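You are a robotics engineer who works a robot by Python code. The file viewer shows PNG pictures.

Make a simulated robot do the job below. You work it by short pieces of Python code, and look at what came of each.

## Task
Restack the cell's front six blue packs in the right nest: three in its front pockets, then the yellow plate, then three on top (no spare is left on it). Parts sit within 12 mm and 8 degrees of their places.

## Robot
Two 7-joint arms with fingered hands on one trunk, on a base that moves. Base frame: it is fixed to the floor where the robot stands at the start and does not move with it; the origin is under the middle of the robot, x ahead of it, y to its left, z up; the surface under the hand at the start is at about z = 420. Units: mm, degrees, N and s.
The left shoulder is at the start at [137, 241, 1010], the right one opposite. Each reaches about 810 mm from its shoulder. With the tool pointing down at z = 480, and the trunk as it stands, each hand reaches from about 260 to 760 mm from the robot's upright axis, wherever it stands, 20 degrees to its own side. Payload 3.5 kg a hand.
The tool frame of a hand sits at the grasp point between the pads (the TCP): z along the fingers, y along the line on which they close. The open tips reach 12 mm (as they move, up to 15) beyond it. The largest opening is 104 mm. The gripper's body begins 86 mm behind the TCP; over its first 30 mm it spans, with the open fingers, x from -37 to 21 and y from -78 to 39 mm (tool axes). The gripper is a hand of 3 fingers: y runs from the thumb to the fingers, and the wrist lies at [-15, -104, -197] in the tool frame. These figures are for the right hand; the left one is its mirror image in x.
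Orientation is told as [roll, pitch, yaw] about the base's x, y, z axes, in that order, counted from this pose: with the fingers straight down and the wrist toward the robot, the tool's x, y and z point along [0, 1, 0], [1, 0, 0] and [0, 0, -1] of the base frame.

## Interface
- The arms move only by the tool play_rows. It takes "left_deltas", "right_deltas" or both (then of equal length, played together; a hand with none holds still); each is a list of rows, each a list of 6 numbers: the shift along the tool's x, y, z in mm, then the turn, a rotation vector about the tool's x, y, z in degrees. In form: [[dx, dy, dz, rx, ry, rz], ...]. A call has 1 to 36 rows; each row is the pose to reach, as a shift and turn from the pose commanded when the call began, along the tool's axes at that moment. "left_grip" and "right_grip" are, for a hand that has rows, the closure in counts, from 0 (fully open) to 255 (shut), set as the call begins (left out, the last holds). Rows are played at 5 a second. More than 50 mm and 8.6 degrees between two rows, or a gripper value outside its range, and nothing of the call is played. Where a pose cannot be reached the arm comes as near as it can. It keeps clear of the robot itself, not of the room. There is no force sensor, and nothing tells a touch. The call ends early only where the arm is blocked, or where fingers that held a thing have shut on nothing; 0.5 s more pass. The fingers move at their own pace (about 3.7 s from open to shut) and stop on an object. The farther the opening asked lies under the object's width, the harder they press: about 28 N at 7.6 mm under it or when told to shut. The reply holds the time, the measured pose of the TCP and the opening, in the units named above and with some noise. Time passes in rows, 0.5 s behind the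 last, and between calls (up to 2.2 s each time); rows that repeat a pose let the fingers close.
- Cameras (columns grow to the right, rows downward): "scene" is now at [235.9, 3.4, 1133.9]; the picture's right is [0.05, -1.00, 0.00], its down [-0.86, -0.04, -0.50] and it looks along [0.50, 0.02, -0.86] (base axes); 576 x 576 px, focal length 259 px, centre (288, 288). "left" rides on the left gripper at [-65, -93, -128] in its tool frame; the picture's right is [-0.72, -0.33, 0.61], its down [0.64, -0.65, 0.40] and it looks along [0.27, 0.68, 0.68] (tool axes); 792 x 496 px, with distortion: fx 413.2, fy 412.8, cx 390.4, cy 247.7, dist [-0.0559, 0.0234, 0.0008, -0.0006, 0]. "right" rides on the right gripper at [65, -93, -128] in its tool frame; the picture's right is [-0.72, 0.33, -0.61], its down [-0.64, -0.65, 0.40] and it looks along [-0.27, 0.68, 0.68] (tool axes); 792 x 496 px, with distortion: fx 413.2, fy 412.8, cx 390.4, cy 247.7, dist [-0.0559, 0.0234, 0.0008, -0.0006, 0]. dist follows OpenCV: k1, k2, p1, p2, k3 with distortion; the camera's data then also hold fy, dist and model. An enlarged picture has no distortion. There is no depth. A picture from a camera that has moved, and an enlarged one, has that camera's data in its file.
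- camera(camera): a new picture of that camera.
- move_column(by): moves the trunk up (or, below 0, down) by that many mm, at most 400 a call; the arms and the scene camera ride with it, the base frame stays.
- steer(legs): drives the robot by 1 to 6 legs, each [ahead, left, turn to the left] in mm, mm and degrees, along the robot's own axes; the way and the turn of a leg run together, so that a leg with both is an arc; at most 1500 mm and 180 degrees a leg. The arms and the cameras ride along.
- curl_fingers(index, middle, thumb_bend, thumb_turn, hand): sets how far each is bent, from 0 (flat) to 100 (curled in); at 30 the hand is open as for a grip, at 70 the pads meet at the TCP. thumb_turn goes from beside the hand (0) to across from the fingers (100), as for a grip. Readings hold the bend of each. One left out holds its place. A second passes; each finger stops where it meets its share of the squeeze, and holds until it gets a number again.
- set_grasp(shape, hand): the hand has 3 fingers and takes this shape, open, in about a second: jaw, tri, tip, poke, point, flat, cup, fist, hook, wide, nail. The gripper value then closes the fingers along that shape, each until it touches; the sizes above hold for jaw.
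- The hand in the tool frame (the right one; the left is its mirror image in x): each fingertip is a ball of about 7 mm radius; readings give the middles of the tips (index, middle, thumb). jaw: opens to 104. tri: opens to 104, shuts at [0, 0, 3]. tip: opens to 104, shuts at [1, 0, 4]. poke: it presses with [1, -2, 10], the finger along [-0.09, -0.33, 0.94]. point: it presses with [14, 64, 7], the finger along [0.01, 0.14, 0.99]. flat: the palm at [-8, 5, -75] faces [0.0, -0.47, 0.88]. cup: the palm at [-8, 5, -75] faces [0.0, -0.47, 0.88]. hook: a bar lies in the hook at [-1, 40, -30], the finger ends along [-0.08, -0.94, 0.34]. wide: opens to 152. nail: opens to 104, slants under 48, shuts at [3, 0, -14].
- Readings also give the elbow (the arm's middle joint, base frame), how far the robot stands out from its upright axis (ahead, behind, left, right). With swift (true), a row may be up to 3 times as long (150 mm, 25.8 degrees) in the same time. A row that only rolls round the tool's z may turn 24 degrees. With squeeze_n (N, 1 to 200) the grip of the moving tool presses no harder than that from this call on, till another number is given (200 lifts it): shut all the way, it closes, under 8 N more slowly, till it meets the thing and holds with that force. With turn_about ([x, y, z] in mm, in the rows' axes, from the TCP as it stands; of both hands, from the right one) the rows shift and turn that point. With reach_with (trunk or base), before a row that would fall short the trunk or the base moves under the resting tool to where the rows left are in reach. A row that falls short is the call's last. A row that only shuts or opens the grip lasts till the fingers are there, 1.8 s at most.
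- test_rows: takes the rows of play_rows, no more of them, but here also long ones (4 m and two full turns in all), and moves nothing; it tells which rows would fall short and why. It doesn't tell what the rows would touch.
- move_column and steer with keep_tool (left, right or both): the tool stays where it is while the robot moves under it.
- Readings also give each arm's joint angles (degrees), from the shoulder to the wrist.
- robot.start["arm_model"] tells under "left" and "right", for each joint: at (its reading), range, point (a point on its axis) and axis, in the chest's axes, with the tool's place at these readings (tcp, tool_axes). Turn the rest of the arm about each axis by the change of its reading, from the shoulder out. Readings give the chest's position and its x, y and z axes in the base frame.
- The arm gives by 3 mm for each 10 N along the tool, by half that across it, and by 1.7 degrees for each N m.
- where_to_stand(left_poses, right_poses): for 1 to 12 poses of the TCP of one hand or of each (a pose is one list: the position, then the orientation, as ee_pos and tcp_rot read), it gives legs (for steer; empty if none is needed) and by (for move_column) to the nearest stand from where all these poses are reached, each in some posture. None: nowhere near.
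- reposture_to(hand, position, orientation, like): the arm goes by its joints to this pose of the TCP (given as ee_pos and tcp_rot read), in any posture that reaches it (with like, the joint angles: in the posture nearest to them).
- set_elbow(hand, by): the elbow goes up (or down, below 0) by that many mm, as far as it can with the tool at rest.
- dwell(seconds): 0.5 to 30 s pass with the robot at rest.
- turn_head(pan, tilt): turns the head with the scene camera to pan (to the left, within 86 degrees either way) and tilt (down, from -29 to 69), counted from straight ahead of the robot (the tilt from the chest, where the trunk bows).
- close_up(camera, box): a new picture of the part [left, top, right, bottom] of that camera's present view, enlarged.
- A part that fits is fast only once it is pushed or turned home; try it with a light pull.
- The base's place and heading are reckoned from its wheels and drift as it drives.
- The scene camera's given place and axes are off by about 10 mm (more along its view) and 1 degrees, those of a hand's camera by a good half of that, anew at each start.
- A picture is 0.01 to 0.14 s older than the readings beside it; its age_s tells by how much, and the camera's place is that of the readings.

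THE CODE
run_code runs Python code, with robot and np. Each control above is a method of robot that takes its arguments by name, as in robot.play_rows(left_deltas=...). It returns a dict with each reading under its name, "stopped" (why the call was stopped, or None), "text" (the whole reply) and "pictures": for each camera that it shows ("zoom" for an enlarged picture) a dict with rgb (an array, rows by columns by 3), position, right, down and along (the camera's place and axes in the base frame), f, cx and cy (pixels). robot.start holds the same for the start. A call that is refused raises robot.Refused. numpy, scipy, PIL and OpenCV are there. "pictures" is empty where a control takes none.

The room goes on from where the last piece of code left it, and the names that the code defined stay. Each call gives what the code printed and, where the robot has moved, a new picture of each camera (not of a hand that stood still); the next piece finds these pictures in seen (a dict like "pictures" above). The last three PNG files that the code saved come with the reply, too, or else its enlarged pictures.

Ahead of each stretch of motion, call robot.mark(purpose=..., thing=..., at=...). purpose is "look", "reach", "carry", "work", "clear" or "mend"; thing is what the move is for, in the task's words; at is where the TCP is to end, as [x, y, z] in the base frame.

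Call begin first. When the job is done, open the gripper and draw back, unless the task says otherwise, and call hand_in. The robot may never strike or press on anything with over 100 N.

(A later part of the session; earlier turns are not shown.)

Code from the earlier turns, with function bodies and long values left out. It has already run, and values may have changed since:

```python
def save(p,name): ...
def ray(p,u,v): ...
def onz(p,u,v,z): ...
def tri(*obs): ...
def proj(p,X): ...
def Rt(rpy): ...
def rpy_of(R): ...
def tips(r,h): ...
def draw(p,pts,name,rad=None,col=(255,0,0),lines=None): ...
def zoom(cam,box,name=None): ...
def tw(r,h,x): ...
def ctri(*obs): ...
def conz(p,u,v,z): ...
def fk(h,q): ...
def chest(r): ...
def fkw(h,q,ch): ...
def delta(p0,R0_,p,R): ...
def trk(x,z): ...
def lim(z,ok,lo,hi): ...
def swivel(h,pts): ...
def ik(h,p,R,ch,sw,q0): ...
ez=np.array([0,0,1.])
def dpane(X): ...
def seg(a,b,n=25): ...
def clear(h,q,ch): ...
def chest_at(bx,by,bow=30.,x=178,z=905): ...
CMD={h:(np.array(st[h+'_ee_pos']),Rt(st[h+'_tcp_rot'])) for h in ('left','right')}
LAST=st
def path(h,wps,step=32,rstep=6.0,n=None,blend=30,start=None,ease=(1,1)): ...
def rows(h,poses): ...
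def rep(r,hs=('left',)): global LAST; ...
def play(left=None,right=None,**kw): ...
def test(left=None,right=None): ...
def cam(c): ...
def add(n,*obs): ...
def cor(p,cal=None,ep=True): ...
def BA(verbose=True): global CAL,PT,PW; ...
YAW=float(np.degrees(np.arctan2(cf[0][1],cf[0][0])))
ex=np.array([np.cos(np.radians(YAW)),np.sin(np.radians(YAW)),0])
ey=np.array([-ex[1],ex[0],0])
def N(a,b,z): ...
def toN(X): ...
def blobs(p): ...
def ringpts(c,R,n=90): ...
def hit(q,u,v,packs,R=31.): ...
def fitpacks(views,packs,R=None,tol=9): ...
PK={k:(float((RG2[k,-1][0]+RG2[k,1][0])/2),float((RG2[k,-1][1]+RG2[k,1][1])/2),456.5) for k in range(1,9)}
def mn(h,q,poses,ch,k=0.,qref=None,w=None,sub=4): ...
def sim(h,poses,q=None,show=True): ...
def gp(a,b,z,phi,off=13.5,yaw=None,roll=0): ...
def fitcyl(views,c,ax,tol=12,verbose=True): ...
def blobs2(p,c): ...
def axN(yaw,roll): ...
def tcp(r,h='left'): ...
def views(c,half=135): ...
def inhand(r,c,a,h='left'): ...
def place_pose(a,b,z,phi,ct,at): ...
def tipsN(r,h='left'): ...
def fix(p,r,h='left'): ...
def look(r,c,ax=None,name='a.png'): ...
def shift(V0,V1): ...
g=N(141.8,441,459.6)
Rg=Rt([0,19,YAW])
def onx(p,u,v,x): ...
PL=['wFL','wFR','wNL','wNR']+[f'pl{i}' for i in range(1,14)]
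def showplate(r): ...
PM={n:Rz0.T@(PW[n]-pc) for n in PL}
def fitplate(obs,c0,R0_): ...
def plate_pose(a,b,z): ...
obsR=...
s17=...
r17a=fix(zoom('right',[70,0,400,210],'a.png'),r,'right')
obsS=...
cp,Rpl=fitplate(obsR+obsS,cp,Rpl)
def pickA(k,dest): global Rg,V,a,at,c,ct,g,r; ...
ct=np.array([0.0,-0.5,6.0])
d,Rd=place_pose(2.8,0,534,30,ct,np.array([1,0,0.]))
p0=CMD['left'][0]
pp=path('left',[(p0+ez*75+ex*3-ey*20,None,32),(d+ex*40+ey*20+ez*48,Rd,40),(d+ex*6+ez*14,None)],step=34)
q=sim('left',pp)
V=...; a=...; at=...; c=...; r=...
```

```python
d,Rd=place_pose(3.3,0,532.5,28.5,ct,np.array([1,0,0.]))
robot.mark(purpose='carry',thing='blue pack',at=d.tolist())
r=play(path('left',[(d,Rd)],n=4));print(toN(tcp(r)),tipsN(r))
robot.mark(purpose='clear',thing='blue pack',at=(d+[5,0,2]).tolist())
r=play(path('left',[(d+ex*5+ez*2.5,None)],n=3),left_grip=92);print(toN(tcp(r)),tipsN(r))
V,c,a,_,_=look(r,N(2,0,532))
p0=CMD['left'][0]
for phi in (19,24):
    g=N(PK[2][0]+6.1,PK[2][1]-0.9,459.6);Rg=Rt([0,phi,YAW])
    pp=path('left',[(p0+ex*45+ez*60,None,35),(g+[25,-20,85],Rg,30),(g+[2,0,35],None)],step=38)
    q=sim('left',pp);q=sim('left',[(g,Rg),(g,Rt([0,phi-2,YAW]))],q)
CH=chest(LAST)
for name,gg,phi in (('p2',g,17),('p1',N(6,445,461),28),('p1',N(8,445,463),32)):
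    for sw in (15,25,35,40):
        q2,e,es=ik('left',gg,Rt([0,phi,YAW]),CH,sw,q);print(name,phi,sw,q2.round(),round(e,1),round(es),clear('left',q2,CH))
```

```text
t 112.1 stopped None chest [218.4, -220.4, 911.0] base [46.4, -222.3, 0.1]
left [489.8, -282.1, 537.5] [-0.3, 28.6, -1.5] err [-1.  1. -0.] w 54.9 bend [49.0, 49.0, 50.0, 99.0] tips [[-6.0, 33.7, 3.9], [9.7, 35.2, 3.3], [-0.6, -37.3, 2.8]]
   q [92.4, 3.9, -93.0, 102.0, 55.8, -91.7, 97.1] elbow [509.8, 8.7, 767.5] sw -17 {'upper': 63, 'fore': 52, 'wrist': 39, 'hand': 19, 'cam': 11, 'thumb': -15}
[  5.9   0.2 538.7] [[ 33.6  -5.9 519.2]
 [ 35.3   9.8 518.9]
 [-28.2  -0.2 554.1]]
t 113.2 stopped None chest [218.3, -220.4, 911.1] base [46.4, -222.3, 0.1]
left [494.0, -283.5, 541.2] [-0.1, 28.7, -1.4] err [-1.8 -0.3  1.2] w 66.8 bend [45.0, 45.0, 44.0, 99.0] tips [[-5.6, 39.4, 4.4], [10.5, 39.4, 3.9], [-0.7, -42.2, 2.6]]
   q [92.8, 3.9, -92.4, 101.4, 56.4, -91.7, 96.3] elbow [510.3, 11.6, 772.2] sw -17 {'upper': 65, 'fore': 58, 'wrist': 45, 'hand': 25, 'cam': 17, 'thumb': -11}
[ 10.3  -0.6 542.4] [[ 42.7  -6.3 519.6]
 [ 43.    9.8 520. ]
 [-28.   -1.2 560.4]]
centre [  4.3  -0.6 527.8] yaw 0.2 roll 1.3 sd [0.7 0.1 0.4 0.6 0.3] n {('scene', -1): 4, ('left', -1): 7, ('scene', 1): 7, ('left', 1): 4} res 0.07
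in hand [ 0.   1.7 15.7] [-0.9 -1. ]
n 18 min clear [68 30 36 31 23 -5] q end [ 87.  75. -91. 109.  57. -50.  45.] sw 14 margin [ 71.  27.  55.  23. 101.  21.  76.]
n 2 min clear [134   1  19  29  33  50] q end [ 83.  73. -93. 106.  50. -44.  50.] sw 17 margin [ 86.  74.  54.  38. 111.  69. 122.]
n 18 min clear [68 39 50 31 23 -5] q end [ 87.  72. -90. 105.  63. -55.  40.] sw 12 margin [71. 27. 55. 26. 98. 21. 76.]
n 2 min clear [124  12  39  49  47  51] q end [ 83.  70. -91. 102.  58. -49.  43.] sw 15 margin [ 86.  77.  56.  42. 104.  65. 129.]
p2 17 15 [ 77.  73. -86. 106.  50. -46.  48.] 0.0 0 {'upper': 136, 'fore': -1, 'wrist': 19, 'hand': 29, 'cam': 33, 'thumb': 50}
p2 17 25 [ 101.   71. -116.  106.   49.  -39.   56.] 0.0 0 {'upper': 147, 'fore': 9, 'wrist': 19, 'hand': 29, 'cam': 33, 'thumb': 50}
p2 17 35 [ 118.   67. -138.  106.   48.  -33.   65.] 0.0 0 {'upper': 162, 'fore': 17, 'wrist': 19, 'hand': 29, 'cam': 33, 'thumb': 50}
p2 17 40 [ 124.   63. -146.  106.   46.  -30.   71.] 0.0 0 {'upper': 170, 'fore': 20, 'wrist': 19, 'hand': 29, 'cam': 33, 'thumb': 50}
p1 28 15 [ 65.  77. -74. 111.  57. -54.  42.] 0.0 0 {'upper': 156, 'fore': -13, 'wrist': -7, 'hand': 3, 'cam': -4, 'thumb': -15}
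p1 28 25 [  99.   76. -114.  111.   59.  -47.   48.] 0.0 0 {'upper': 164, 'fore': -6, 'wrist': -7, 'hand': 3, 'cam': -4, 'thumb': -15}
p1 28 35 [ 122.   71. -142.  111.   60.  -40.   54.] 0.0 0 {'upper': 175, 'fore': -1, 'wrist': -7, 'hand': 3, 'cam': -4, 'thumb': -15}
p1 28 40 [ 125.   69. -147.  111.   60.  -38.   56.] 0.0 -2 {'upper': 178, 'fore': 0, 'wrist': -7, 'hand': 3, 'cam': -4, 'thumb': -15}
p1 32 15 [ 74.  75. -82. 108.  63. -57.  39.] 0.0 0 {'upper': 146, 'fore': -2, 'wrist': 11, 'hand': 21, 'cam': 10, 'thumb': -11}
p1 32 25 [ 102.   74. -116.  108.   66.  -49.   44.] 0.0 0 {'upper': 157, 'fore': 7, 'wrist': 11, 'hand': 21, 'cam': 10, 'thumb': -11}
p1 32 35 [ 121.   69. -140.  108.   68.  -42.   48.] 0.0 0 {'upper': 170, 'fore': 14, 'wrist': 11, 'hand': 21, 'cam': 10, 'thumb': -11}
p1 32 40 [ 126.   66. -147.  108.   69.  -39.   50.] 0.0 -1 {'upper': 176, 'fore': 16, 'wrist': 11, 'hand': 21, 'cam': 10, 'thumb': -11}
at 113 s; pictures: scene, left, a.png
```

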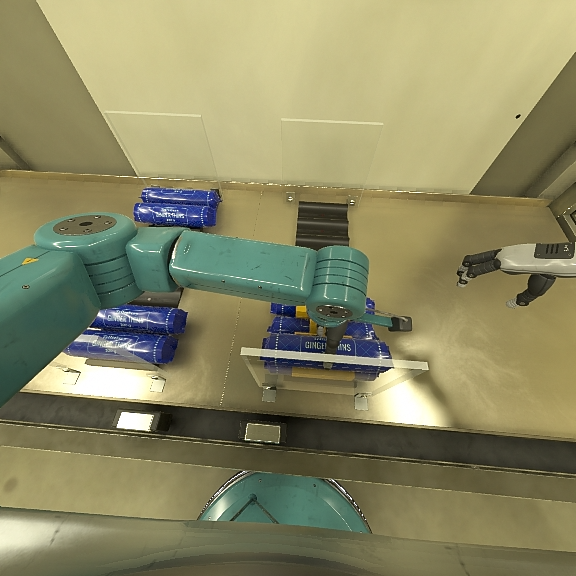

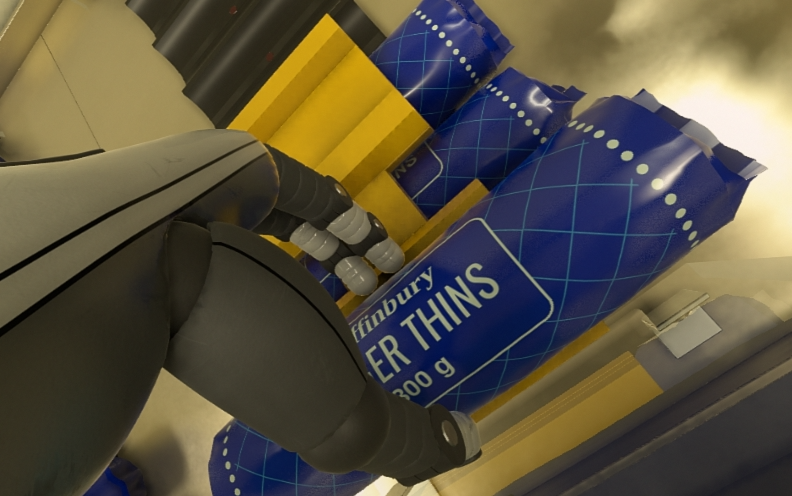

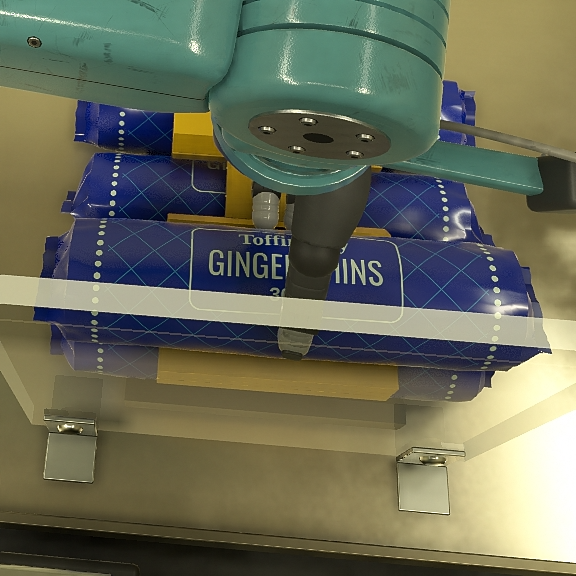

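```python
g=N(PK[2][0]+6.1,PK[2][1]-0.9,459.6);Rg=Rt([0,19,YAW])
pp=path('left',[(p0+ex*45+ez*60,None,35),(g+[25,-20,90],Rg,30),(g+[1.5,0,42],None)],step=38)
if test(pp):
    robot.mark(purpose='reach',thing='blue pack',at=g.tolist())
    r=play(pp,left_grip=97);print(toN(tcp(r)),tipsN(r))
    q2,_,_=ik('left',pp[-1][0],Rg,chest(r),31,np.array(r['left_joint angles']));by=fkw('left',q2,chest(r))[2][3][2]-fkw('left',r['left_joint angles'],chest(r))[2][3][2];print(q2,by)
    r=robot.set_elbow(hand='left',by=float(round(by)));rep(r)
    sim('left',path('left',[(g,Rg),(g-ez,Rt([0,17,YAW]))],n=6))
    s18=zoom('scene',[245,255,405,415],'a.png');fitcyl([s18,fix(zoom('right',[0,0,400,210]),r,'right')],N(3,0,529),ey)
```

```text
every row is in reach
left fingertips at the last pose, as now bent (base frame): [[605.0, 149.0, 485.0], [606.0, 165.0, 485.0], [528.0, 156.0, 513.0]]
t 117.4 stopped None chest [218.1, -220.4, 911.5] base [46.4, -222.3, 0.1]
left [570.4, 157.1, 502.4] [-0.1, 19.1, -1.2] err [0.6 2.1 0.8] w 65.0 bend [45.0, 45.0, 45.0, 99.0] tips [[-6.5, 40.3, 4.4], [10.6, 39.2, 3.6], [-0.3, -40.4, 3.0]]
   q [87.9, 75.5, -91.0, 109.7, 58.1, -51.1, 44.4] elbow [327.2, 305.5, 850.8] sw 14 {'upper': 156, 'fore': 36, 'wrist': 39, 'hand': 49, 'cam': 41, 'thumb': 52}
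[ 76.8 440.7 503.3] [[113.4 434.2 486. ]
 [112.6 451.3 487.1]
 [ 37.6 440.3 513.7]]
[ 128.6   69.  -141.   109.9   58.8  -38.6   56.1] 53.45819847968846
t 118.8 stopped None chest [217.9, -218.6, 912.1] base [46.4, -222.3, 0.1]
left [571.5, 156.9, 502.7] [-0.2, 19.0, -1.3] err [1.7 1.9 1.1] w 65.0 bend [45.0, 45.0, 45.0, 99.0] tips [[-6.5, 40.3, 4.4], [10.6, 39.2, 3.6], [-0.3, -40.4, 3.0]]
   q [124.3, 70.6, -135.1, 109.5, 59.6, -40.5, 53.4] elbow [355.4, 299.6, 895.2] sw 28 {'upper': 181, 'fore': 47, 'wrist': 39, 'hand': 49, 'cam': 41, 'thumb': 52}
n 6 min clear [158  15  19  29  33  50] q end [ 115.   67. -134.  106.   48.  -34.   64.] sw 33 margin [ 47.  77.  12.  34. 106.  75. 108.]
centre [  3.1  -1.2 526.1] yaw 0.1 roll -1.0 sd [1.4 0.3 1.1 1.  0.9] n {('scene', -1): 5, ('right', -1): 3, ('scene', 1): 8} res 0.13
at 119 s; pictures: scene, left, a.png
```

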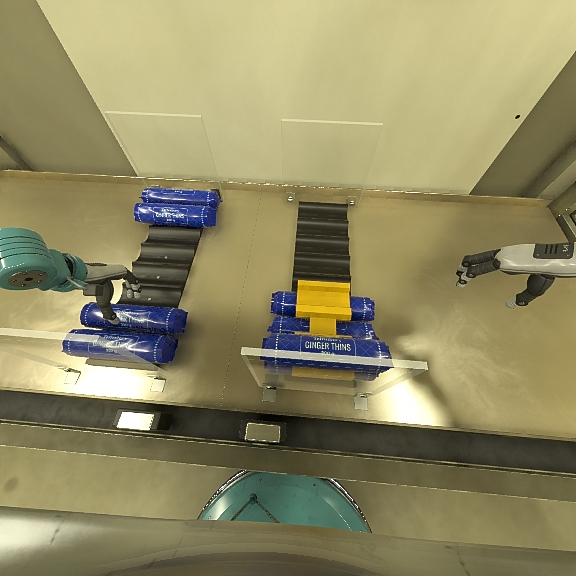

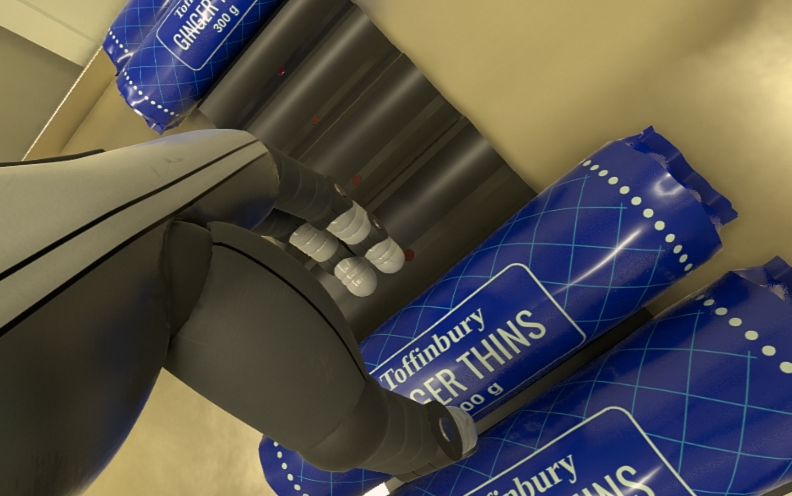

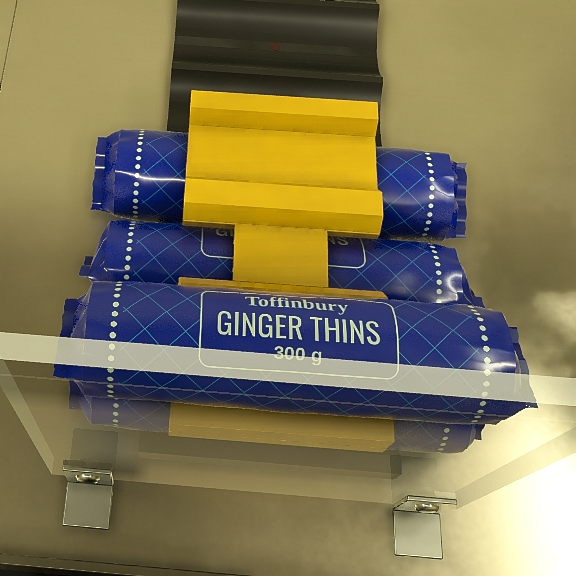

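```python
pickA(2,N(72,0,538))
```

```text
centre [ 68.6 440.6 456.7] yaw -0.3 roll -0.2 sd [0.3 0.1 0.2 0.2 0.1] n {('scene', -1): 10, ('left', -1): 10, ('scene', 1): 10, ('left', 1): 5} res 0.07
in hand [-0.9  6.8 46.7] [ 0.3 -0. ]
n 6 min clear [158  23  27  37  39  50] q end [ 116.   66. -135.  105.   53.  -35.   61.] sw 34 margin [ 46.  77.  12.  34. 106.  75. 111.]
t 120.5 stopped None chest [219.3, -220.4, 911.7] base [46.4, -222.3, 0.1]
left [568.5, 156.0, 461.4] [-0.2, 19.1, -1.3] err [0.2 1.  1.8] w 65.5 bend [45.0, 45.0, 45.0, 99.0] tips [[-6.5, 40.3, 4.4], [10.6, 39.2, 3.6], [0.2, -41.1, 3.5]]
   q [109.9, 68.7, -125.5, 104.6, 54.2, -37.9, 55.8] elbow [362.6, 294.3, 866.8] sw 29 {'upper': 152, 'fore': 21, 'wrist': 29, 'hand': 39, 'cam': 40, 'thumb': 51}
[ 75.3 439.8 462. ] [[112.  433.2 444.7]
 [111.2 450.3 445.8]
 [ 35.3 440.  472.2]]
centre [ 71.3 440.7 457.4] yaw -0.4 roll 0.1 sd [0.3 0.1 0.3 0.2 0.1] n {('scene', -1): 10, ('left', -1): 10, ('scene', 1): 9, ('left', 1): 3} res 0.11
in hand [ 1.  -2.3  5.7] [ 0.3 -0.4]
t 121.8 stopped None chest [219.1, -220.9, 909.8] base [46.4, -222.3, 0.1]
left [569.2, 155.4, 461.1] [0.0, 17.1, -1.2] err [0.9 0.4 2.5] w 57.2 bend [49.0, 48.0, 47.0, 100.0] tips [[-6.0, 34.1, 3.8], [10.9, 36.1, 3.4], [-0.1, -37.9, 2.7]]
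   q [106.0, 70.6, -121.0, 106.2, 49.5, -38.5, 57.7] elbow [355.7, 296.9, 863.3] sw 27 {'upper': 150, 'fore': 11, 'wrist': 20, 'hand': 30, 'cam': 34, 'thumb': 50}
[ 75.4 439.5 461.2] [[106.8 433.5 447.5]
 [108.9 450.4 447.3]
 [ 38.3 439.4 469.7]]
centre [ 72.2 440.4 457.6] yaw -0.2 roll -0.2 sd [0.3 0.1 0.2 0.2 0.1] n {('scene', -1): 10, ('left', -1): 9, ('scene', 1): 8, ('left', 1): 4} res 0.07
in hand [ 0.9 -2.   4.3] [0.3 0.1]
t 123.5 stopped None chest [219.4, -220.7, 909.7] base [46.4, -222.3, 0.1]
left [570.6, 154.7, 478.9] [0.1, 17.2, -1.2] err [ 0.3 -0.2  0.3] w 56.4 bend [49.0, 49.0, 48.0, 100.0] tips [[-6.0, 34.1, 3.8], [11.0, 35.2, 3.9], [-0.4, -37.1, 4.0]]
   q [108.3, 72.3, -120.1, 108.3, 52.4, -41.0, 54.9] elbow [347.1, 302.6, 868.1] sw 25 {'upper': 158, 'fore': 23, 'wrist': 25, 'hand': 35, 'cam': 36, 'thumb': 52}
[ 77.3 439.1 478.9] [[108.7 433.1 465.2]
 [109.8 450.1 464.8]
 [ 40.7 438.7 486. ]]
centre [ 74.9 441.1 474.8] yaw -0.3 roll -0.6 sd [0.3 0.1 0.2 0.2 0.1] n {('scene', -1): 10, ('left', -1): 10, ('scene', 1): 9, ('left', 1): 4} res 0.10
in hand [ 2.  -1.1  4.6] [0.4 0.6]
at 123 s; pictures: scene, left, a.png
```

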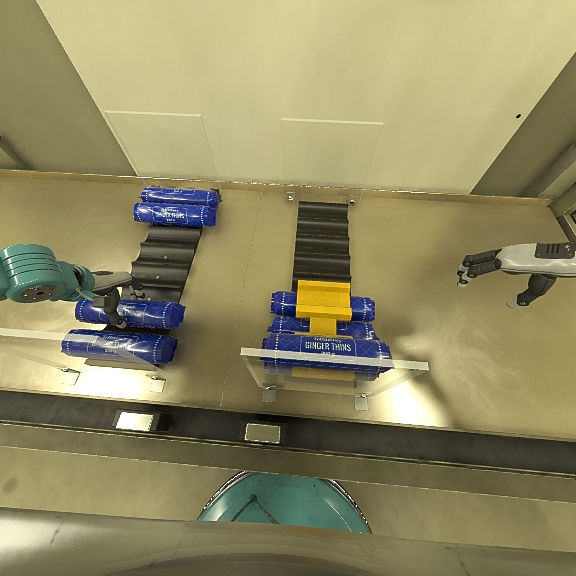

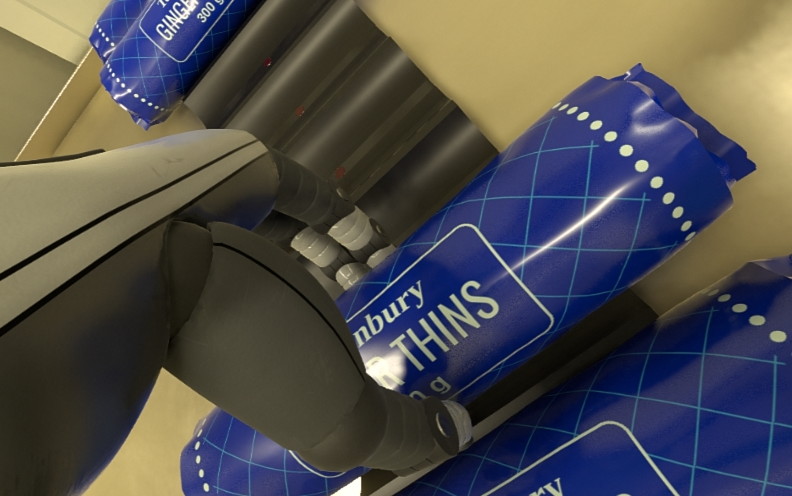

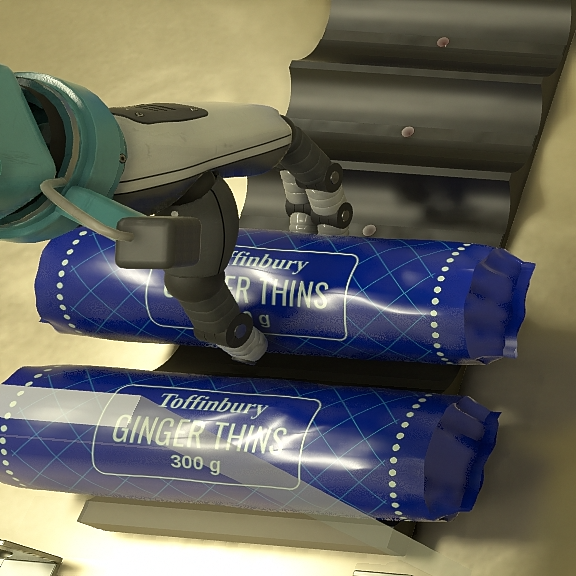

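```python
ct=np.array([0.6,-0.7,4.6])
d,Rd=place_pose(73,0,533.3,26.5,ct,np.array([1,0,0.]))
p0=CMD['left'][0]
pp=path('left',[(p0+ez*75+ex*14-ey*20,[0,20,YAW],32),(d+ex*18+ey*15+ez*48,Rd,35),(d+ex*3+ez*14,None,8),(d,None)],step=34,ease=(1,2))
q=sim('left',pp)
if test(pp):
    robot.mark(purpose='carry',thing='blue pack',at=d.tolist())
    r=play(pp);print(toN(tcp(r)),tipsN(r))
    V,c,a,ct2,at=look(r,tcp(r)+Rd@ct,name=None)
    if np.abs(toN(c)-[72.5,0,533.5]).max()<4:
        robot.mark(purpose='clear',thing='blue pack',at=(d+[4,0,2]).tolist())
        r=play(path('left',[(d+ex*5+ez*3,None)],n=3),left_grip=92);print(toN(tcp(r)),tipsN(r))
        V,c,a,_,_=look(r,N(70,0,528))
```

```text
n 20 min clear [132  27  27  37  37  53] q end [ 109.    1. -106.   90.   69.  -74.   93.] sw 6 margin [52. 24. 27. 25. 90. 38. 79.]
every row is in reach
left fingertips at the last pose, as now bent (base frame): [[588.0, -291.0, 519.0], [589.0, -274.0, 518.0], [525.0, -284.0, 551.0]]
t 127.8 stopped None chest [219.2, -220.0, 911.6] base [46.4, -222.3, 0.1]
left [558.7, -284.9, 536.4] [-0.4, 26.5, -1.2] err [-1.2  0.2 -0.7] w 56.3 bend [49.0, 49.0, 48.0, 100.0] tips [[-6.0, 34.1, 3.8], [11.0, 35.2, 3.9], [0.8, -36.9, 4.1]]
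   q [107.7, 0.9, -105.9, 89.4, 68.7, -74.1, 93.4] elbow [532.2, -3.9, 841.9] sw 5 {'upper': 130, 'fore': 95, 'wrist': 82, 'hand': 82, 'cam': 66, 'thumb': 54}
[ 75.6  -1.1 537.6] [[104.4  -7.1 519. ]
 [105.3   9.9 518.3]
 [ 40.7  -0.3 550.4]]
centre [ 73.6  -0.4 532.9] yaw -0.5 roll -0.8 sd [0.6 0.1 0.3 0.5 0.3] n {('scene', -1): 10, ('left', -1): 7, ('scene', 1): 13, ('left', 1): 4} res 0.12
in hand [0.7 0.3 5. ] [0.8 0.1]
t 128.9 stopped None chest [219.0, -220.0, 911.6] base [46.4, -222.3, 0.1]
left [564.5, -285.3, 540.9] [-0.4, 26.5, -1.2] err [-0.4 -0.1  0.8] w 66.1 bend [45.0, 45.0, 44.0, 100.0] tips [[-5.0, 38.5, 4.5], [11.1, 39.8, 4.2], [-0.2, -41.6, 2.9]]
   q [108.0, 1.2, -105.4, 88.6, 69.3, -74.2, 92.1] elbow [532.9, -2.7, 842.4] sw 5 {'upper': 132, 'fore': 102, 'wrist': 89, 'hand': 89, 'cam': 73, 'thumb': 60}
[ 81.7  -0.1 541.5] [[114.1  -5.1 520.3]
 [115.4  11.  519.9]
 [ 43.1  -0.3 557.4]]
centre [ 71.4  -1.2 526.6] yaw -0.1 roll 1.1 sd [0.5 0.1 0.4 0.5 0.2] n {('scene', -1): 7, ('left', -1): 8, ('scene', 1): 11, ('left', 1): 4} res 0.14
in hand [-1.  -2.6 17.9] [-0.4 -1.4]
at 129 s; pictures: scene, left, a.png
```

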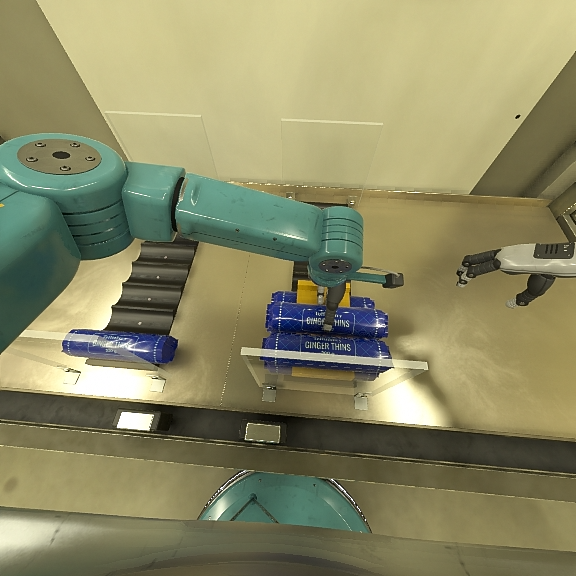

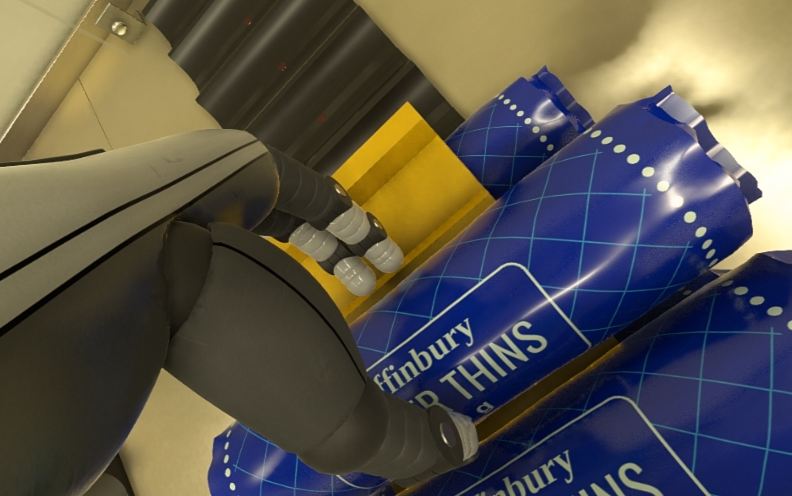

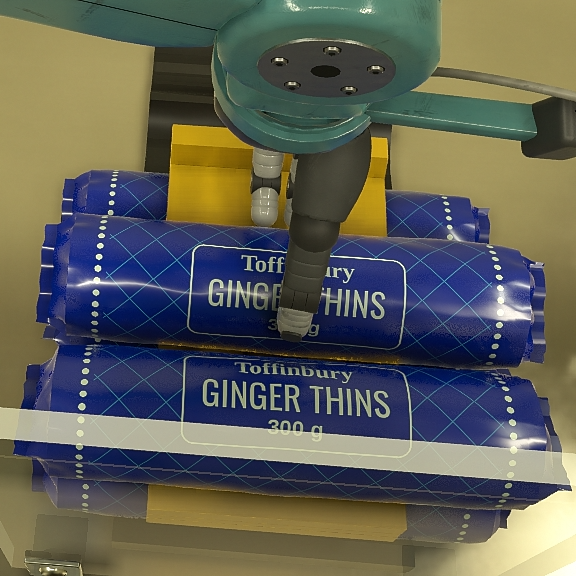

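```python
p0=CMD['left'][0]
hv=N(55,445,520);Rg=Rt([0,24,YAW])
pp=path('left',[(p0+ex*30+ez*55,None,32),(hv+ex*22-ey*30+ez*35,Rg,30),(hv,None)],step=38)
q=sim('left',pp)
if test(pp):
    robot.mark(purpose='reach',thing='blue pack',at=N(38,445,448).tolist())
    r=play(pp);print(toN(tcp(r)),tipsN(r))
    r=robot.curl_fingers(hand='left',index=66,middle=66,thumb_bend=20);rep(r);print(tipsN(r))
    V,c,a,_,_=look(r,N(*PK[1]),name='b.png')
    s19=zoom('scene',[0,220,170,390],'a.png')
```

```text
n 17 min clear [135  54  47  50  34  32] q end [ 112.   77. -116.  112.   66.  -52.   44.] sw 19 margin [54. 24. 31. 26. 89. 38. 81.]
every row is in reach
left fingertips at the last pose, as now bent (base frame): [[583.0, 155.0, 500.0], [583.0, 172.0, 500.0], [509.0, 162.0, 535.0]]
t 133.1 stopped None chest [218.7, -219.3, 909.0] base [46.4, -222.3, 0.1]
left [547.2, 161.8, 519.8] [0.1, 24.3, -0.9] err [-1.5  1.  -0.2] w 66.7 bend [44.0, 45.0, 44.0, 100.0] tips [[-6.1, 39.7, 3.3], [11.1, 39.8, 4.2], [-0.2, -41.6, 2.9]]
   q [111.9, 77.0, -115.4, 112.3, 65.8, -52.4, 43.5] elbow [328.9, 308.1, 881.9] sw 19 {'upper': 178, 'fore': 52, 'wrist': 45, 'hand': 49, 'cam': 33, 'thumb': 31}
[ 53.6 446.2 519.3] [[ 88.4 440.3 499.9]
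 [ 88.1 457.5 499.1]
 [ 14.5 445.8 533.7]]
t 134.4 stopped None chest [218.8, -219.3, 909.0] base [46.4, -222.3, 0.1]
left [547.5, 161.5, 520.0] [0.1, 24.3, -0.9] err [-1.2  0.7  0. ] w 70.2 bend [60.0, 61.0, 27.0, 99.0] tips [[-6.5, 17.8, 5.4], [11.3, 17.8, 5.4], [4.3, -66.5, -0.8]]
   q [111.9, 77.0, -115.4, 112.3, 65.8, -52.4, 43.6] elbow [328.9, 308.1, 881.9] sw 19 {'upper': 178, 'fore': 52, 'wrist': 45, 'hand': 49, 'cam': 33, 'thumb': 31}
[[ 67.8 439.7 507.1]
 [ 67.7 457.5 507.1]
 [ -6.5 450.  547.4]]
centre [  2.  446.8 455.1] yaw -0.0 roll 0.2 sd [0.4 0.1 0.3 0.2 0.1] n {('scene', -1): 11, ('left', -1): 7, ('scene', 1): 4, ('left', 1): 1} res 0.09
in hand [  0.8 -20.7  79.9] [ 0.3 -0.2]
at 134 s; pictures: scene, left, b.png, a.png
```

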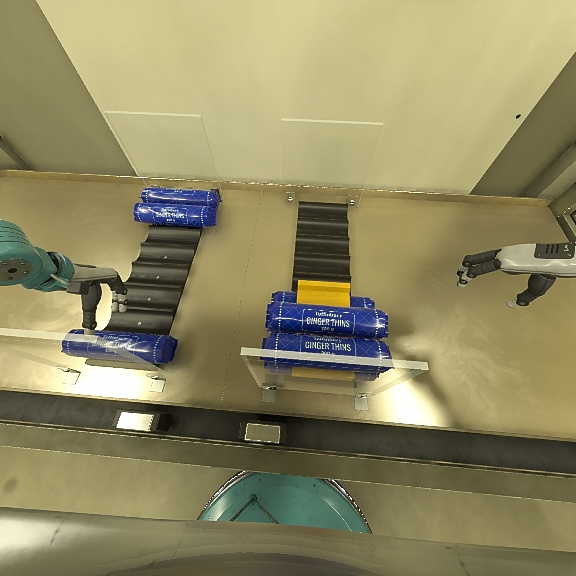

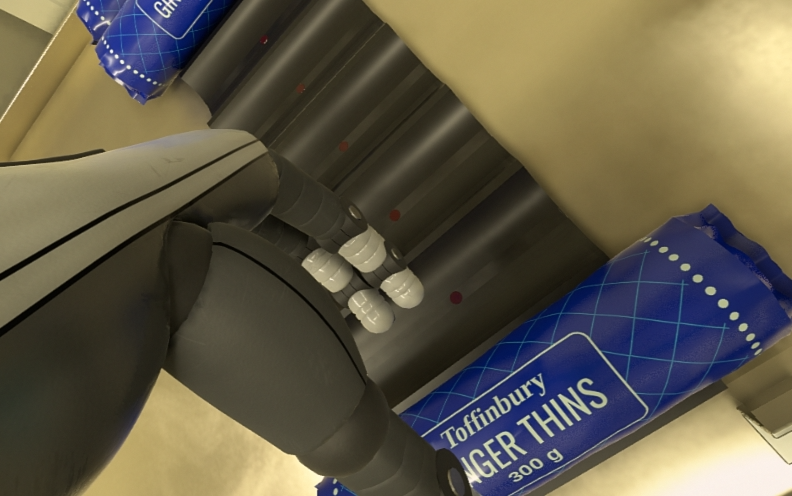

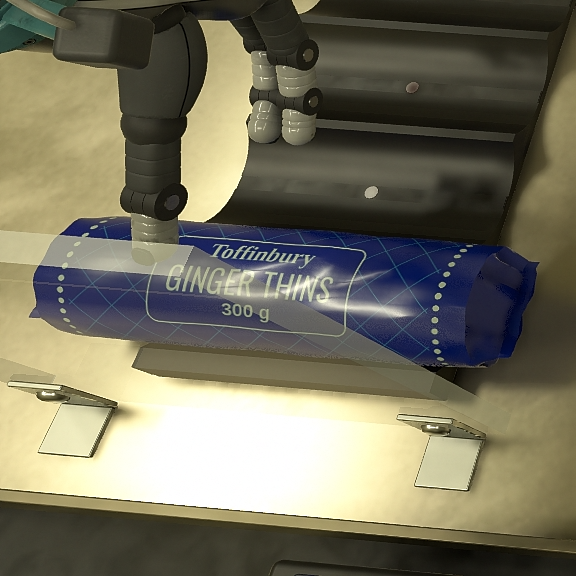

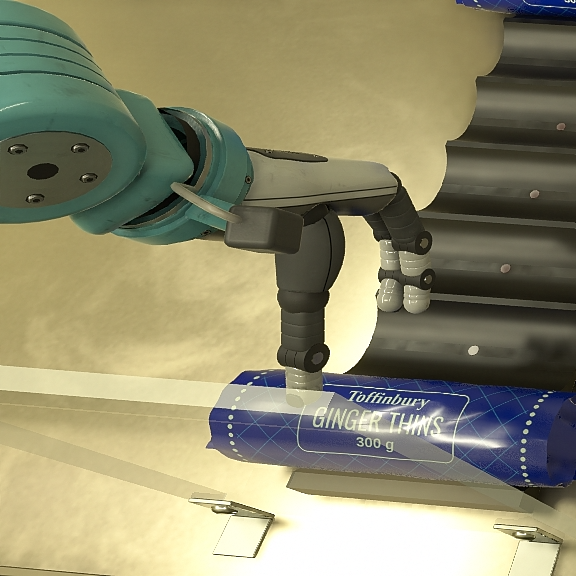

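```python
for phi in (32,34):
  g,Rg=gp(1.8,446.3,455.5,phi,off=16+(phi-32)*0.6)
  pp=path('left',[(g+ex*14+ez*28,Rg,15),(g,None)],n=8)
  q=sim('left',pp)
  for bb in (335,315):
    g1=g+ey*(bb-446.3);q1=sim('left',path('left',[(g1,None)],start=(g,Rg),step=18),q)
    g2,R2=gp(3,bb,454,phi-2,off=2);q2=sim('left',path('left',[(g2,R2)],start=(g1,Rg),n=3),q1);print(phi,bb,fkw('left',q2,chest(LAST))[2][3])
print(robot.test_rows(left_deltas=[[0,0,0,0,0,0]])['text'],tips(LAST,'left'))
```

```text
n 8 min clear [159  13  14  24  13  -9] q end [ 106.   74. -119.  109.   67.  -50.   44.] sw 25 margin [ 58.  70.  28.  32.  94.  61. 128.]
n 9 min clear [118  13  14  24  13  -9] q end [ 103.   60. -117.  117.   57.  -58.   68.] sw 19 margin [ 64.  74.  28.  27.  98.  57. 104.]
n 3 min clear [112   2  -1   9  42 -16] q end [ 101.   60. -118.  118.   51.  -56.   72.] sw 19 margin [ 67.  83.  29.  26. 108.  58. 100.]
32 335 [397.4 270.2 836.9]
n 10 min clear [110  13  14  24  13  -9] q end [ 103.   57. -116.  118.   56.  -59.   72.] sw 17 margin [ 64.  74.  28.  26.  98.  56. 100.]
n 3 min clear [104   4  -1   9  61   1] q end [ 100.   57. -117.  118.   50.  -58.   75.] sw 18 margin [ 68.  80.  30.  26. 109.  56.  97.]
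32 315 [409.7 260.3 831.5]
n 8 min clear [156  18  23  33  20  -7] q end [ 106.   72. -119.  107.   70.  -51.   42.] sw 25 margin [ 58.  70.  28.  32.  91.  60. 129.]
n 9 min clear [117  19  23  33  20  -7] q end [ 104.   59. -117.  115.   61.  -58.   66.] sw 19 margin [ 64.  75.  28.  29.  95.  57. 106.]
n 3 min clear [111   8   7  17  45 -15] q end [ 102.   59. -118.  116.   55.  -56.   70.] sw 20 margin [ 66.  82.  29.  28. 104.  57. 102.]
34 335 [401.9 267.4 837.6]
n 10 min clear [111  19  23  33  20  -7] q end [ 104.   56. -116.  116.   60.  -59.   70.] sw 17 margin [ 64.  75.  28.  28.  95.  56. 102.]
n 3 min clear [104  10   7  17  63   1] q end [ 101.   56. -117.  117.   54.  -58.   73.] sw 18 margin [ 67.  79.  30.  27. 105.  56.  99.]
34 315 [413.9 257.5 832.5]
every row is in reach
left fingertips at the last pose, as now bent (base frame): [[562.0, 154.0, 509.0], [562.0, 172.0, 509.0], [488.0, 167.0, 548.0]] [[561.4 154.8 507.7]
 [561.7 172.6 507.8]
 [487.3 166.7 548.1]]
at 134 s; pictures: scene
```

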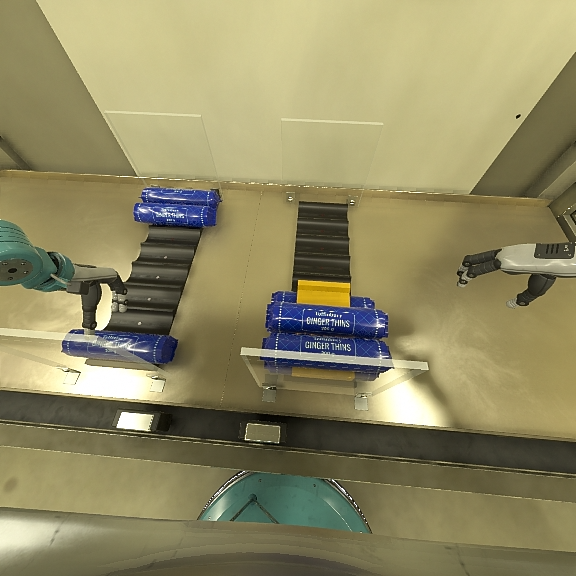

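```python
g,Rg=gp(1.8,446.3,455.8,33,off=16.3)
pp=path('left',[(g+ex*18+ez*28,Rg,15),(g,None)],n=9)
if test(pp):
    robot.mark(purpose='reach',thing='blue pack',at=g.tolist())
    r=play(pp,left_grip=100);print(toN(tcp(r)),tipsN(r))
    if not r['stopped'] and np.abs(tcp(r)-g).max()<4:
        r=play([pp[-1]]*2,left_grip=255,squeeze_n=12);print(toN(tcp(r)),tipsN(r))
    V,c,a,ct,at=look(r,N(*PK[1]),name='b.png')
    s19=zoom('scene',[0,220,170,390],'a.png')
```

```text
every row is in reach
left fingertips at the last pose, as now bent (base frame): [[516.0, 155.0, 456.0], [515.0, 173.0, 457.0], [449.0, 167.0, 507.0]]
t 136.4 stopped None chest [218.8, -219.4, 908.8] base [46.4, -222.3, 0.1]
left [504.2, 161.0, 470.3] [-0.1, 33.1, -1.3] err [-0.2 -0.5  0.8] w 63.8 bend [45.0, 46.0, 45.0, 100.0] tips [[-6.5, 39.1, 4.0], [11.0, 38.4, 4.7], [0.4, -39.7, 2.6]]
   q [108.3, 72.9, -121.4, 108.1, 68.8, -50.1, 42.8] elbow [343.2, 302.2, 865.7] sw 26 {'upper': 159, 'fore': 15, 'wrist': 18, 'hand': 28, 'cam': 15, 'thumb': -9}
[ 10.  444.6 470.3] [[ 40.6 438.  445.6]
 [ 39.6 455.5 445.4]
 [-24.7 445.  489.8]]
t 138.4 stopped None chest [218.9, -219.3, 908.7] base [46.4, -222.3, 0.1]
left [503.6, 162.0, 470.5] [-0.2, 33.2, -1.3] err [-0.8  0.5  1. ] w 51.6 bend [50.0, 50.0, 50.0, 100.0] tips [[-5.3, 32.5, 3.5], [10.5, 33.3, 3.1], [-0.8, -35.6, 2.6]]
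   q [108.3, 72.9, -121.4, 108.0, 68.9, -50.0, 42.8] elbow [343.2, 302.2, 865.7] sw 26 {'upper': 159, 'fore': 15, 'wrist': 18, 'hand': 28, 'cam': 16, 'thumb': -9}
[ 10.  445.1 470.2] [[ 35.3 439.7 449.5]
 [ 36.2 455.5 449.3]
 [-21.2 444.3 487.5]]
centre [  1.5 446.  456.7] yaw -0.6 roll 0.3 sd [0.3 0.1 0.2 0.2 0.1] n {('scene', -1): 8, ('left', -1): 10, ('scene', 1): 4, ('left', 1): 4} res 0.10
in hand [ 1.   0.3 15.9] [ 0.2 -0.7]
at 138 s; pictures: scene, left, b.png, a.png
```

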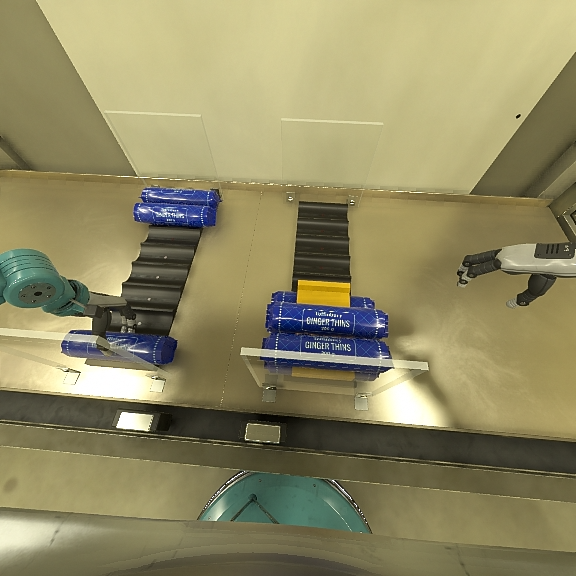

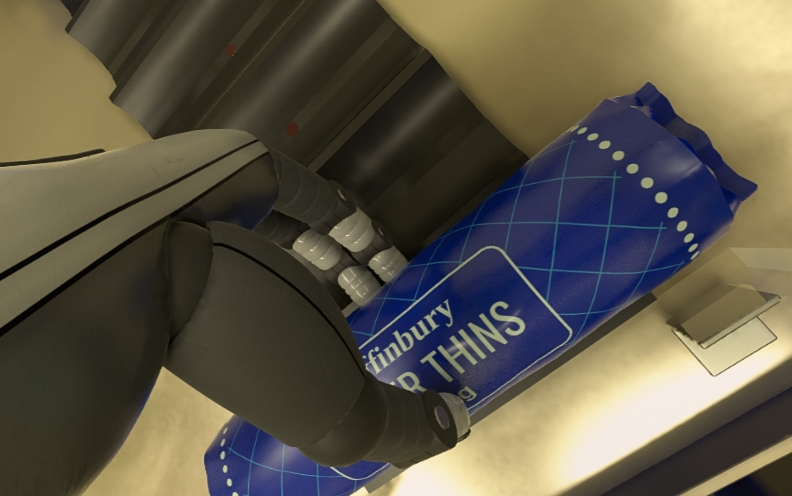

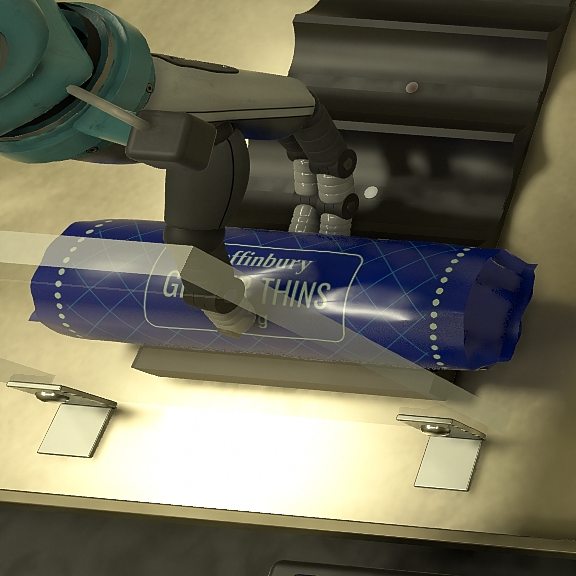

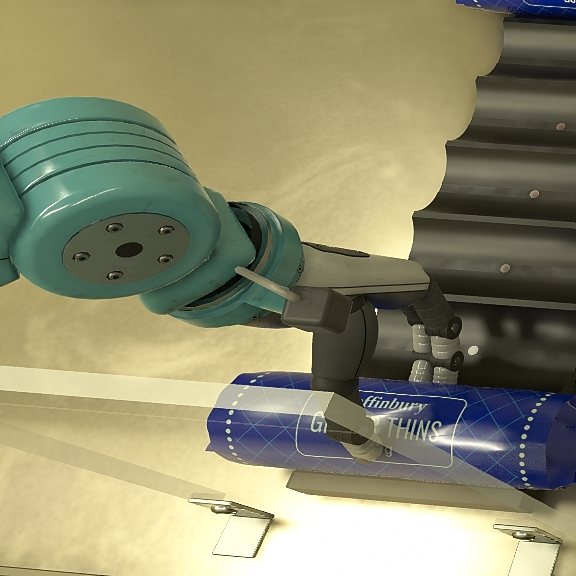

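```python
g1=g-ey*126-ez*3.5
pp=path('left',[(g-ey*92-ez*0.3,None,10),(g1,None)],step=16)
sim('left',pp)
robot.mark(purpose='work',thing='blue pack',at=g1.tolist())
r=play(pp);print(toN(tcp(r)),tipsN(r))
if r['stopped']: CMD['left']=(tcp(r),Rt(r['left_tcp_rot']))
V,c,a,ct,at=look(r,tcp(r)+Rg@ct,axN(0,2))
```

```text
n 11 min clear [114  16  18  28  16  -8] q end [ 105.   56. -119.  116.   58.  -58.   71.] sw 19 margin [ 62.  74.  26.  28.  96.  57. 101.]
t 141.1 stopped None chest [218.8, -219.3, 908.5] base [46.4, -222.3, 0.1]
left [499.6, 35.0, 468.7] [-0.1, 33.3, -1.3] err [-2.1 -0.6  2.7] w 51.8 bend [52.0, 51.0, 49.0, 100.0] tips [[-6.9, 30.6, 4.2], [11.0, 32.3, 4.0], [1.0, -36.6, 3.3]]
   q [104.0, 56.5, -117.9, 116.2, 58.5, -58.1, 70.1] elbow [413.7, 258.3, 844.4] sw 18 {'upper': 112, 'fore': 23, 'wrist': 18, 'hand': 28, 'cam': 63, 'thumb': -3}
[  9.4 317.9 467.8] [[ 32.7 311.  447.5]
 [ 34.2 328.9 446.7]
 [-23.  318.9 485.1]]
centre [  0.4 319.4 454.6] yaw -3.1 roll 2.0 sd [0.7 0.2 0.3 0.3 0.2] n {('scene', -1): 9, ('left', -1): 6, ('scene', 1): 4, ('left', 1): 4} res 0.06
in hand [ 1.5 -0.3 16. ] [ 1.4 -3.4]
at 141 s; pictures: scene, left, a.png
```

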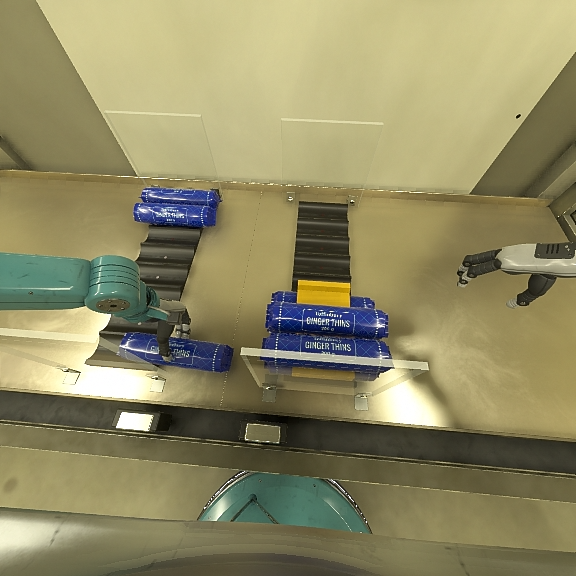

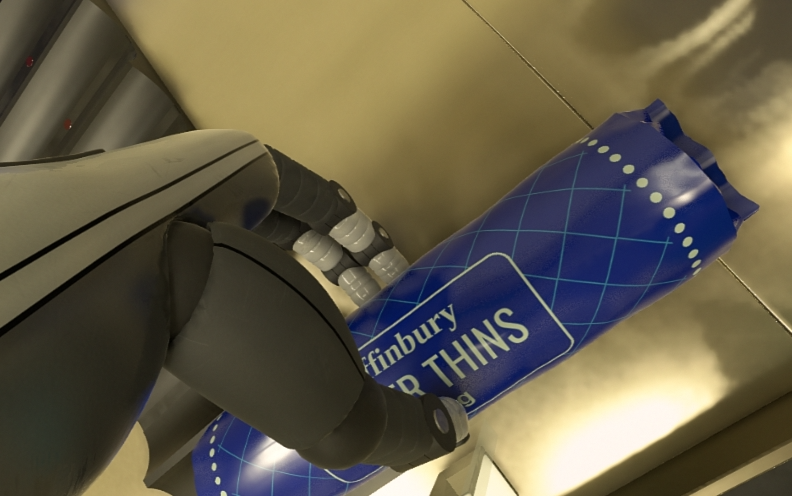

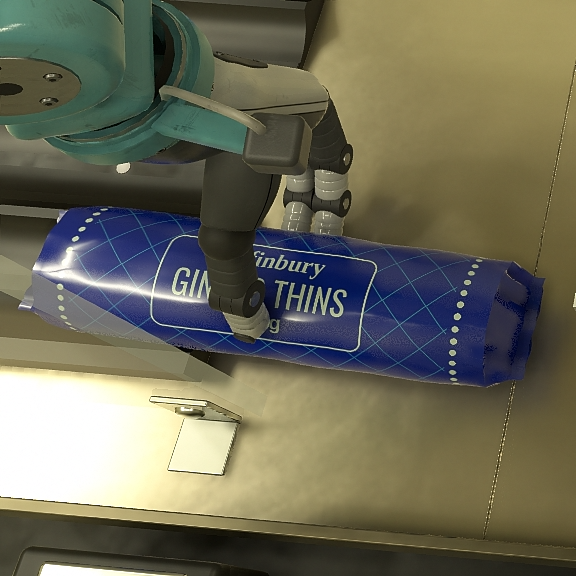

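```python
g,Rg=gp(2.5,319.6,453.3,32.5,off=2.8,yaw=YAW-2.5,roll=1.8)
robot.mark(purpose='reach',thing='blue pack',at=g.tolist())
pp=path('left',[(g,Rg)],n=5,ease=(2,0.6));sim('left',pp)
r=play(pp,left_grip=97);print(toN(tcp(r)),tipsN(r))
V,c,a,ct,at=look(r,c,a,name=None)
assert not r['stopped'] and abs(ct[2]-3)<3 and abs(ct[1])<5
r=play([pp[-1]]*2,left_grip=255,squeeze_n=16);print(toN(tcp(r)),tipsN(r))
V,c,a,ct,at=look(r,c,a,name=None)
assert r['left_width']>53 and ct[2]<7
robot.mark(purpose='carry',thing='blue pack',at=N(140,0,538).tolist())
r=play(path('left',[(g+ez*20+ex*5,None)],n=4));print(toN(tcp(r)),tipsN(r))
V,c,a,ct,at=look(r,tcp(r)+Rg@ct,a)
```

```text
n 5 min clear [106  13   9  19  61  -6] q end [ 103.   55. -119.  116.   55.  -58.   70.] sw 19 margin [ 66.  78.  28.  28. 106.  57. 102.]
t 142.4 stopped None chest [219.0, -219.3, 908.5] base [46.4, -222.3, 0.1]
left [492.8, 33.5, 456.6] [1.8, 32.8, -3.9] err [-2.1 -1.4  1. ] w 64.3 bend [45.0, 45.0, 45.0, 99.0] tips [[-5.8, 38.5, 4.0], [11.9, 37.9, 3.4], [-0.5, -41.2, 4.1]]
   q [102.5, 55.2, -118.8, 116.5, 54.7, -58.6, 70.0] elbow [417.4, 254.6, 834.9] sw 19 {'upper': 105, 'fore': 13, 'wrist': 9, 'hand': 19, 'cam': 61, 'thumb': -6}
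[  2.4 317.3 456.4] [[ 32.2 310.2 432. ]
 [ 33.2 327.9 433.3]
 [-34.4 318.6 475.2]]
centre [ -1.  320.6 453.9] yaw -2.1 roll 3.1 sd [0.8 0.3 0.7 0.4 0.4] n {('scene', -1): 10, ('left', -1): 8, ('scene', 1): 5, ('left', 1): 3} res 0.17
in hand [ 3.  -1.7  4.1] [-2.1 -0.5]
t 143.9 stopped None chest [218.9, -219.3, 908.5] base [46.4, -222.3, 0.1]
left [492.7, 33.5, 456.8] [1.8, 32.8, -3.9] err [-2.2 -1.4  1.2] w 55.7 bend [50.0, 50.0, 48.0, 100.0] tips [[-6.0, 33.9, 4.4], [11.4, 34.2, 4.1], [0.5, -38.3, 3.2]]
   q [102.5, 55.3, -118.8, 116.5, 54.8, -58.6, 70.0] elbow [417.4, 254.6, 834.9] sw 19 {'upper': 105, 'fore': 12, 'wrist': 9, 'hand': 19, 'cam': 61, 'thumb': -7}
[  2.2 317.6 456.5] [[ 27.9 310.5 434.3]
 [ 29.4 327.8 434.8]
 [-31.7 319.8 474.6]]
centre [  0.8 320.7 453.9] yaw -2.7 roll 3.5 sd [0.7 0.2 0.5 0.4 0.3] n {('scene', -1): 10, ('left', -1): 8, ('scene', 1): 4, ('left', 1): 4} res 0.08
in hand [3.  0.1 3. ] [-1.9 -1.1]
t 145.2 stopped None chest [219.0, -220.4, 912.1] base [46.4, -222.3, 0.1]
left [498.3, 34.8, 475.5] [1.8, 32.8, -3.9] err [-1.6  0.  -0.1] w 55.1 bend [49.0, 49.0, 48.0, 100.0] tips [[-6.0, 33.9, 4.4], [11.9, 34.4, 4.2], [0.9, -36.7, 3.9]]
   q [105.5, 56.1, -118.9, 117.9, 57.5, -59.9, 68.8] elbow [419.8, 260.1, 851.1] sw 18 {'upper': 119, 'fore': 27, 'wrist': 17, 'hand': 27, 'cam': 63, 'thumb': -6}
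[  8.3 317.9 476.5] [[ 34.  310.9 454.3]
 [ 35.7 328.7 454.7]
 [-24.6 320.5 493.2]]
centre [  7.8 320.8 473.2] yaw -2.8 roll 2.7 sd [0.6 0.1 0.5 0.3 0.3] n {('scene', -1): 10, ('left', -1): 10, ('scene', 1): 6, ('left', 1): 3} res 0.08
in hand [2.8 1.3 3.2] [-1.3 -0.5]
at 145 s; pictures: scene, left, a.png
```

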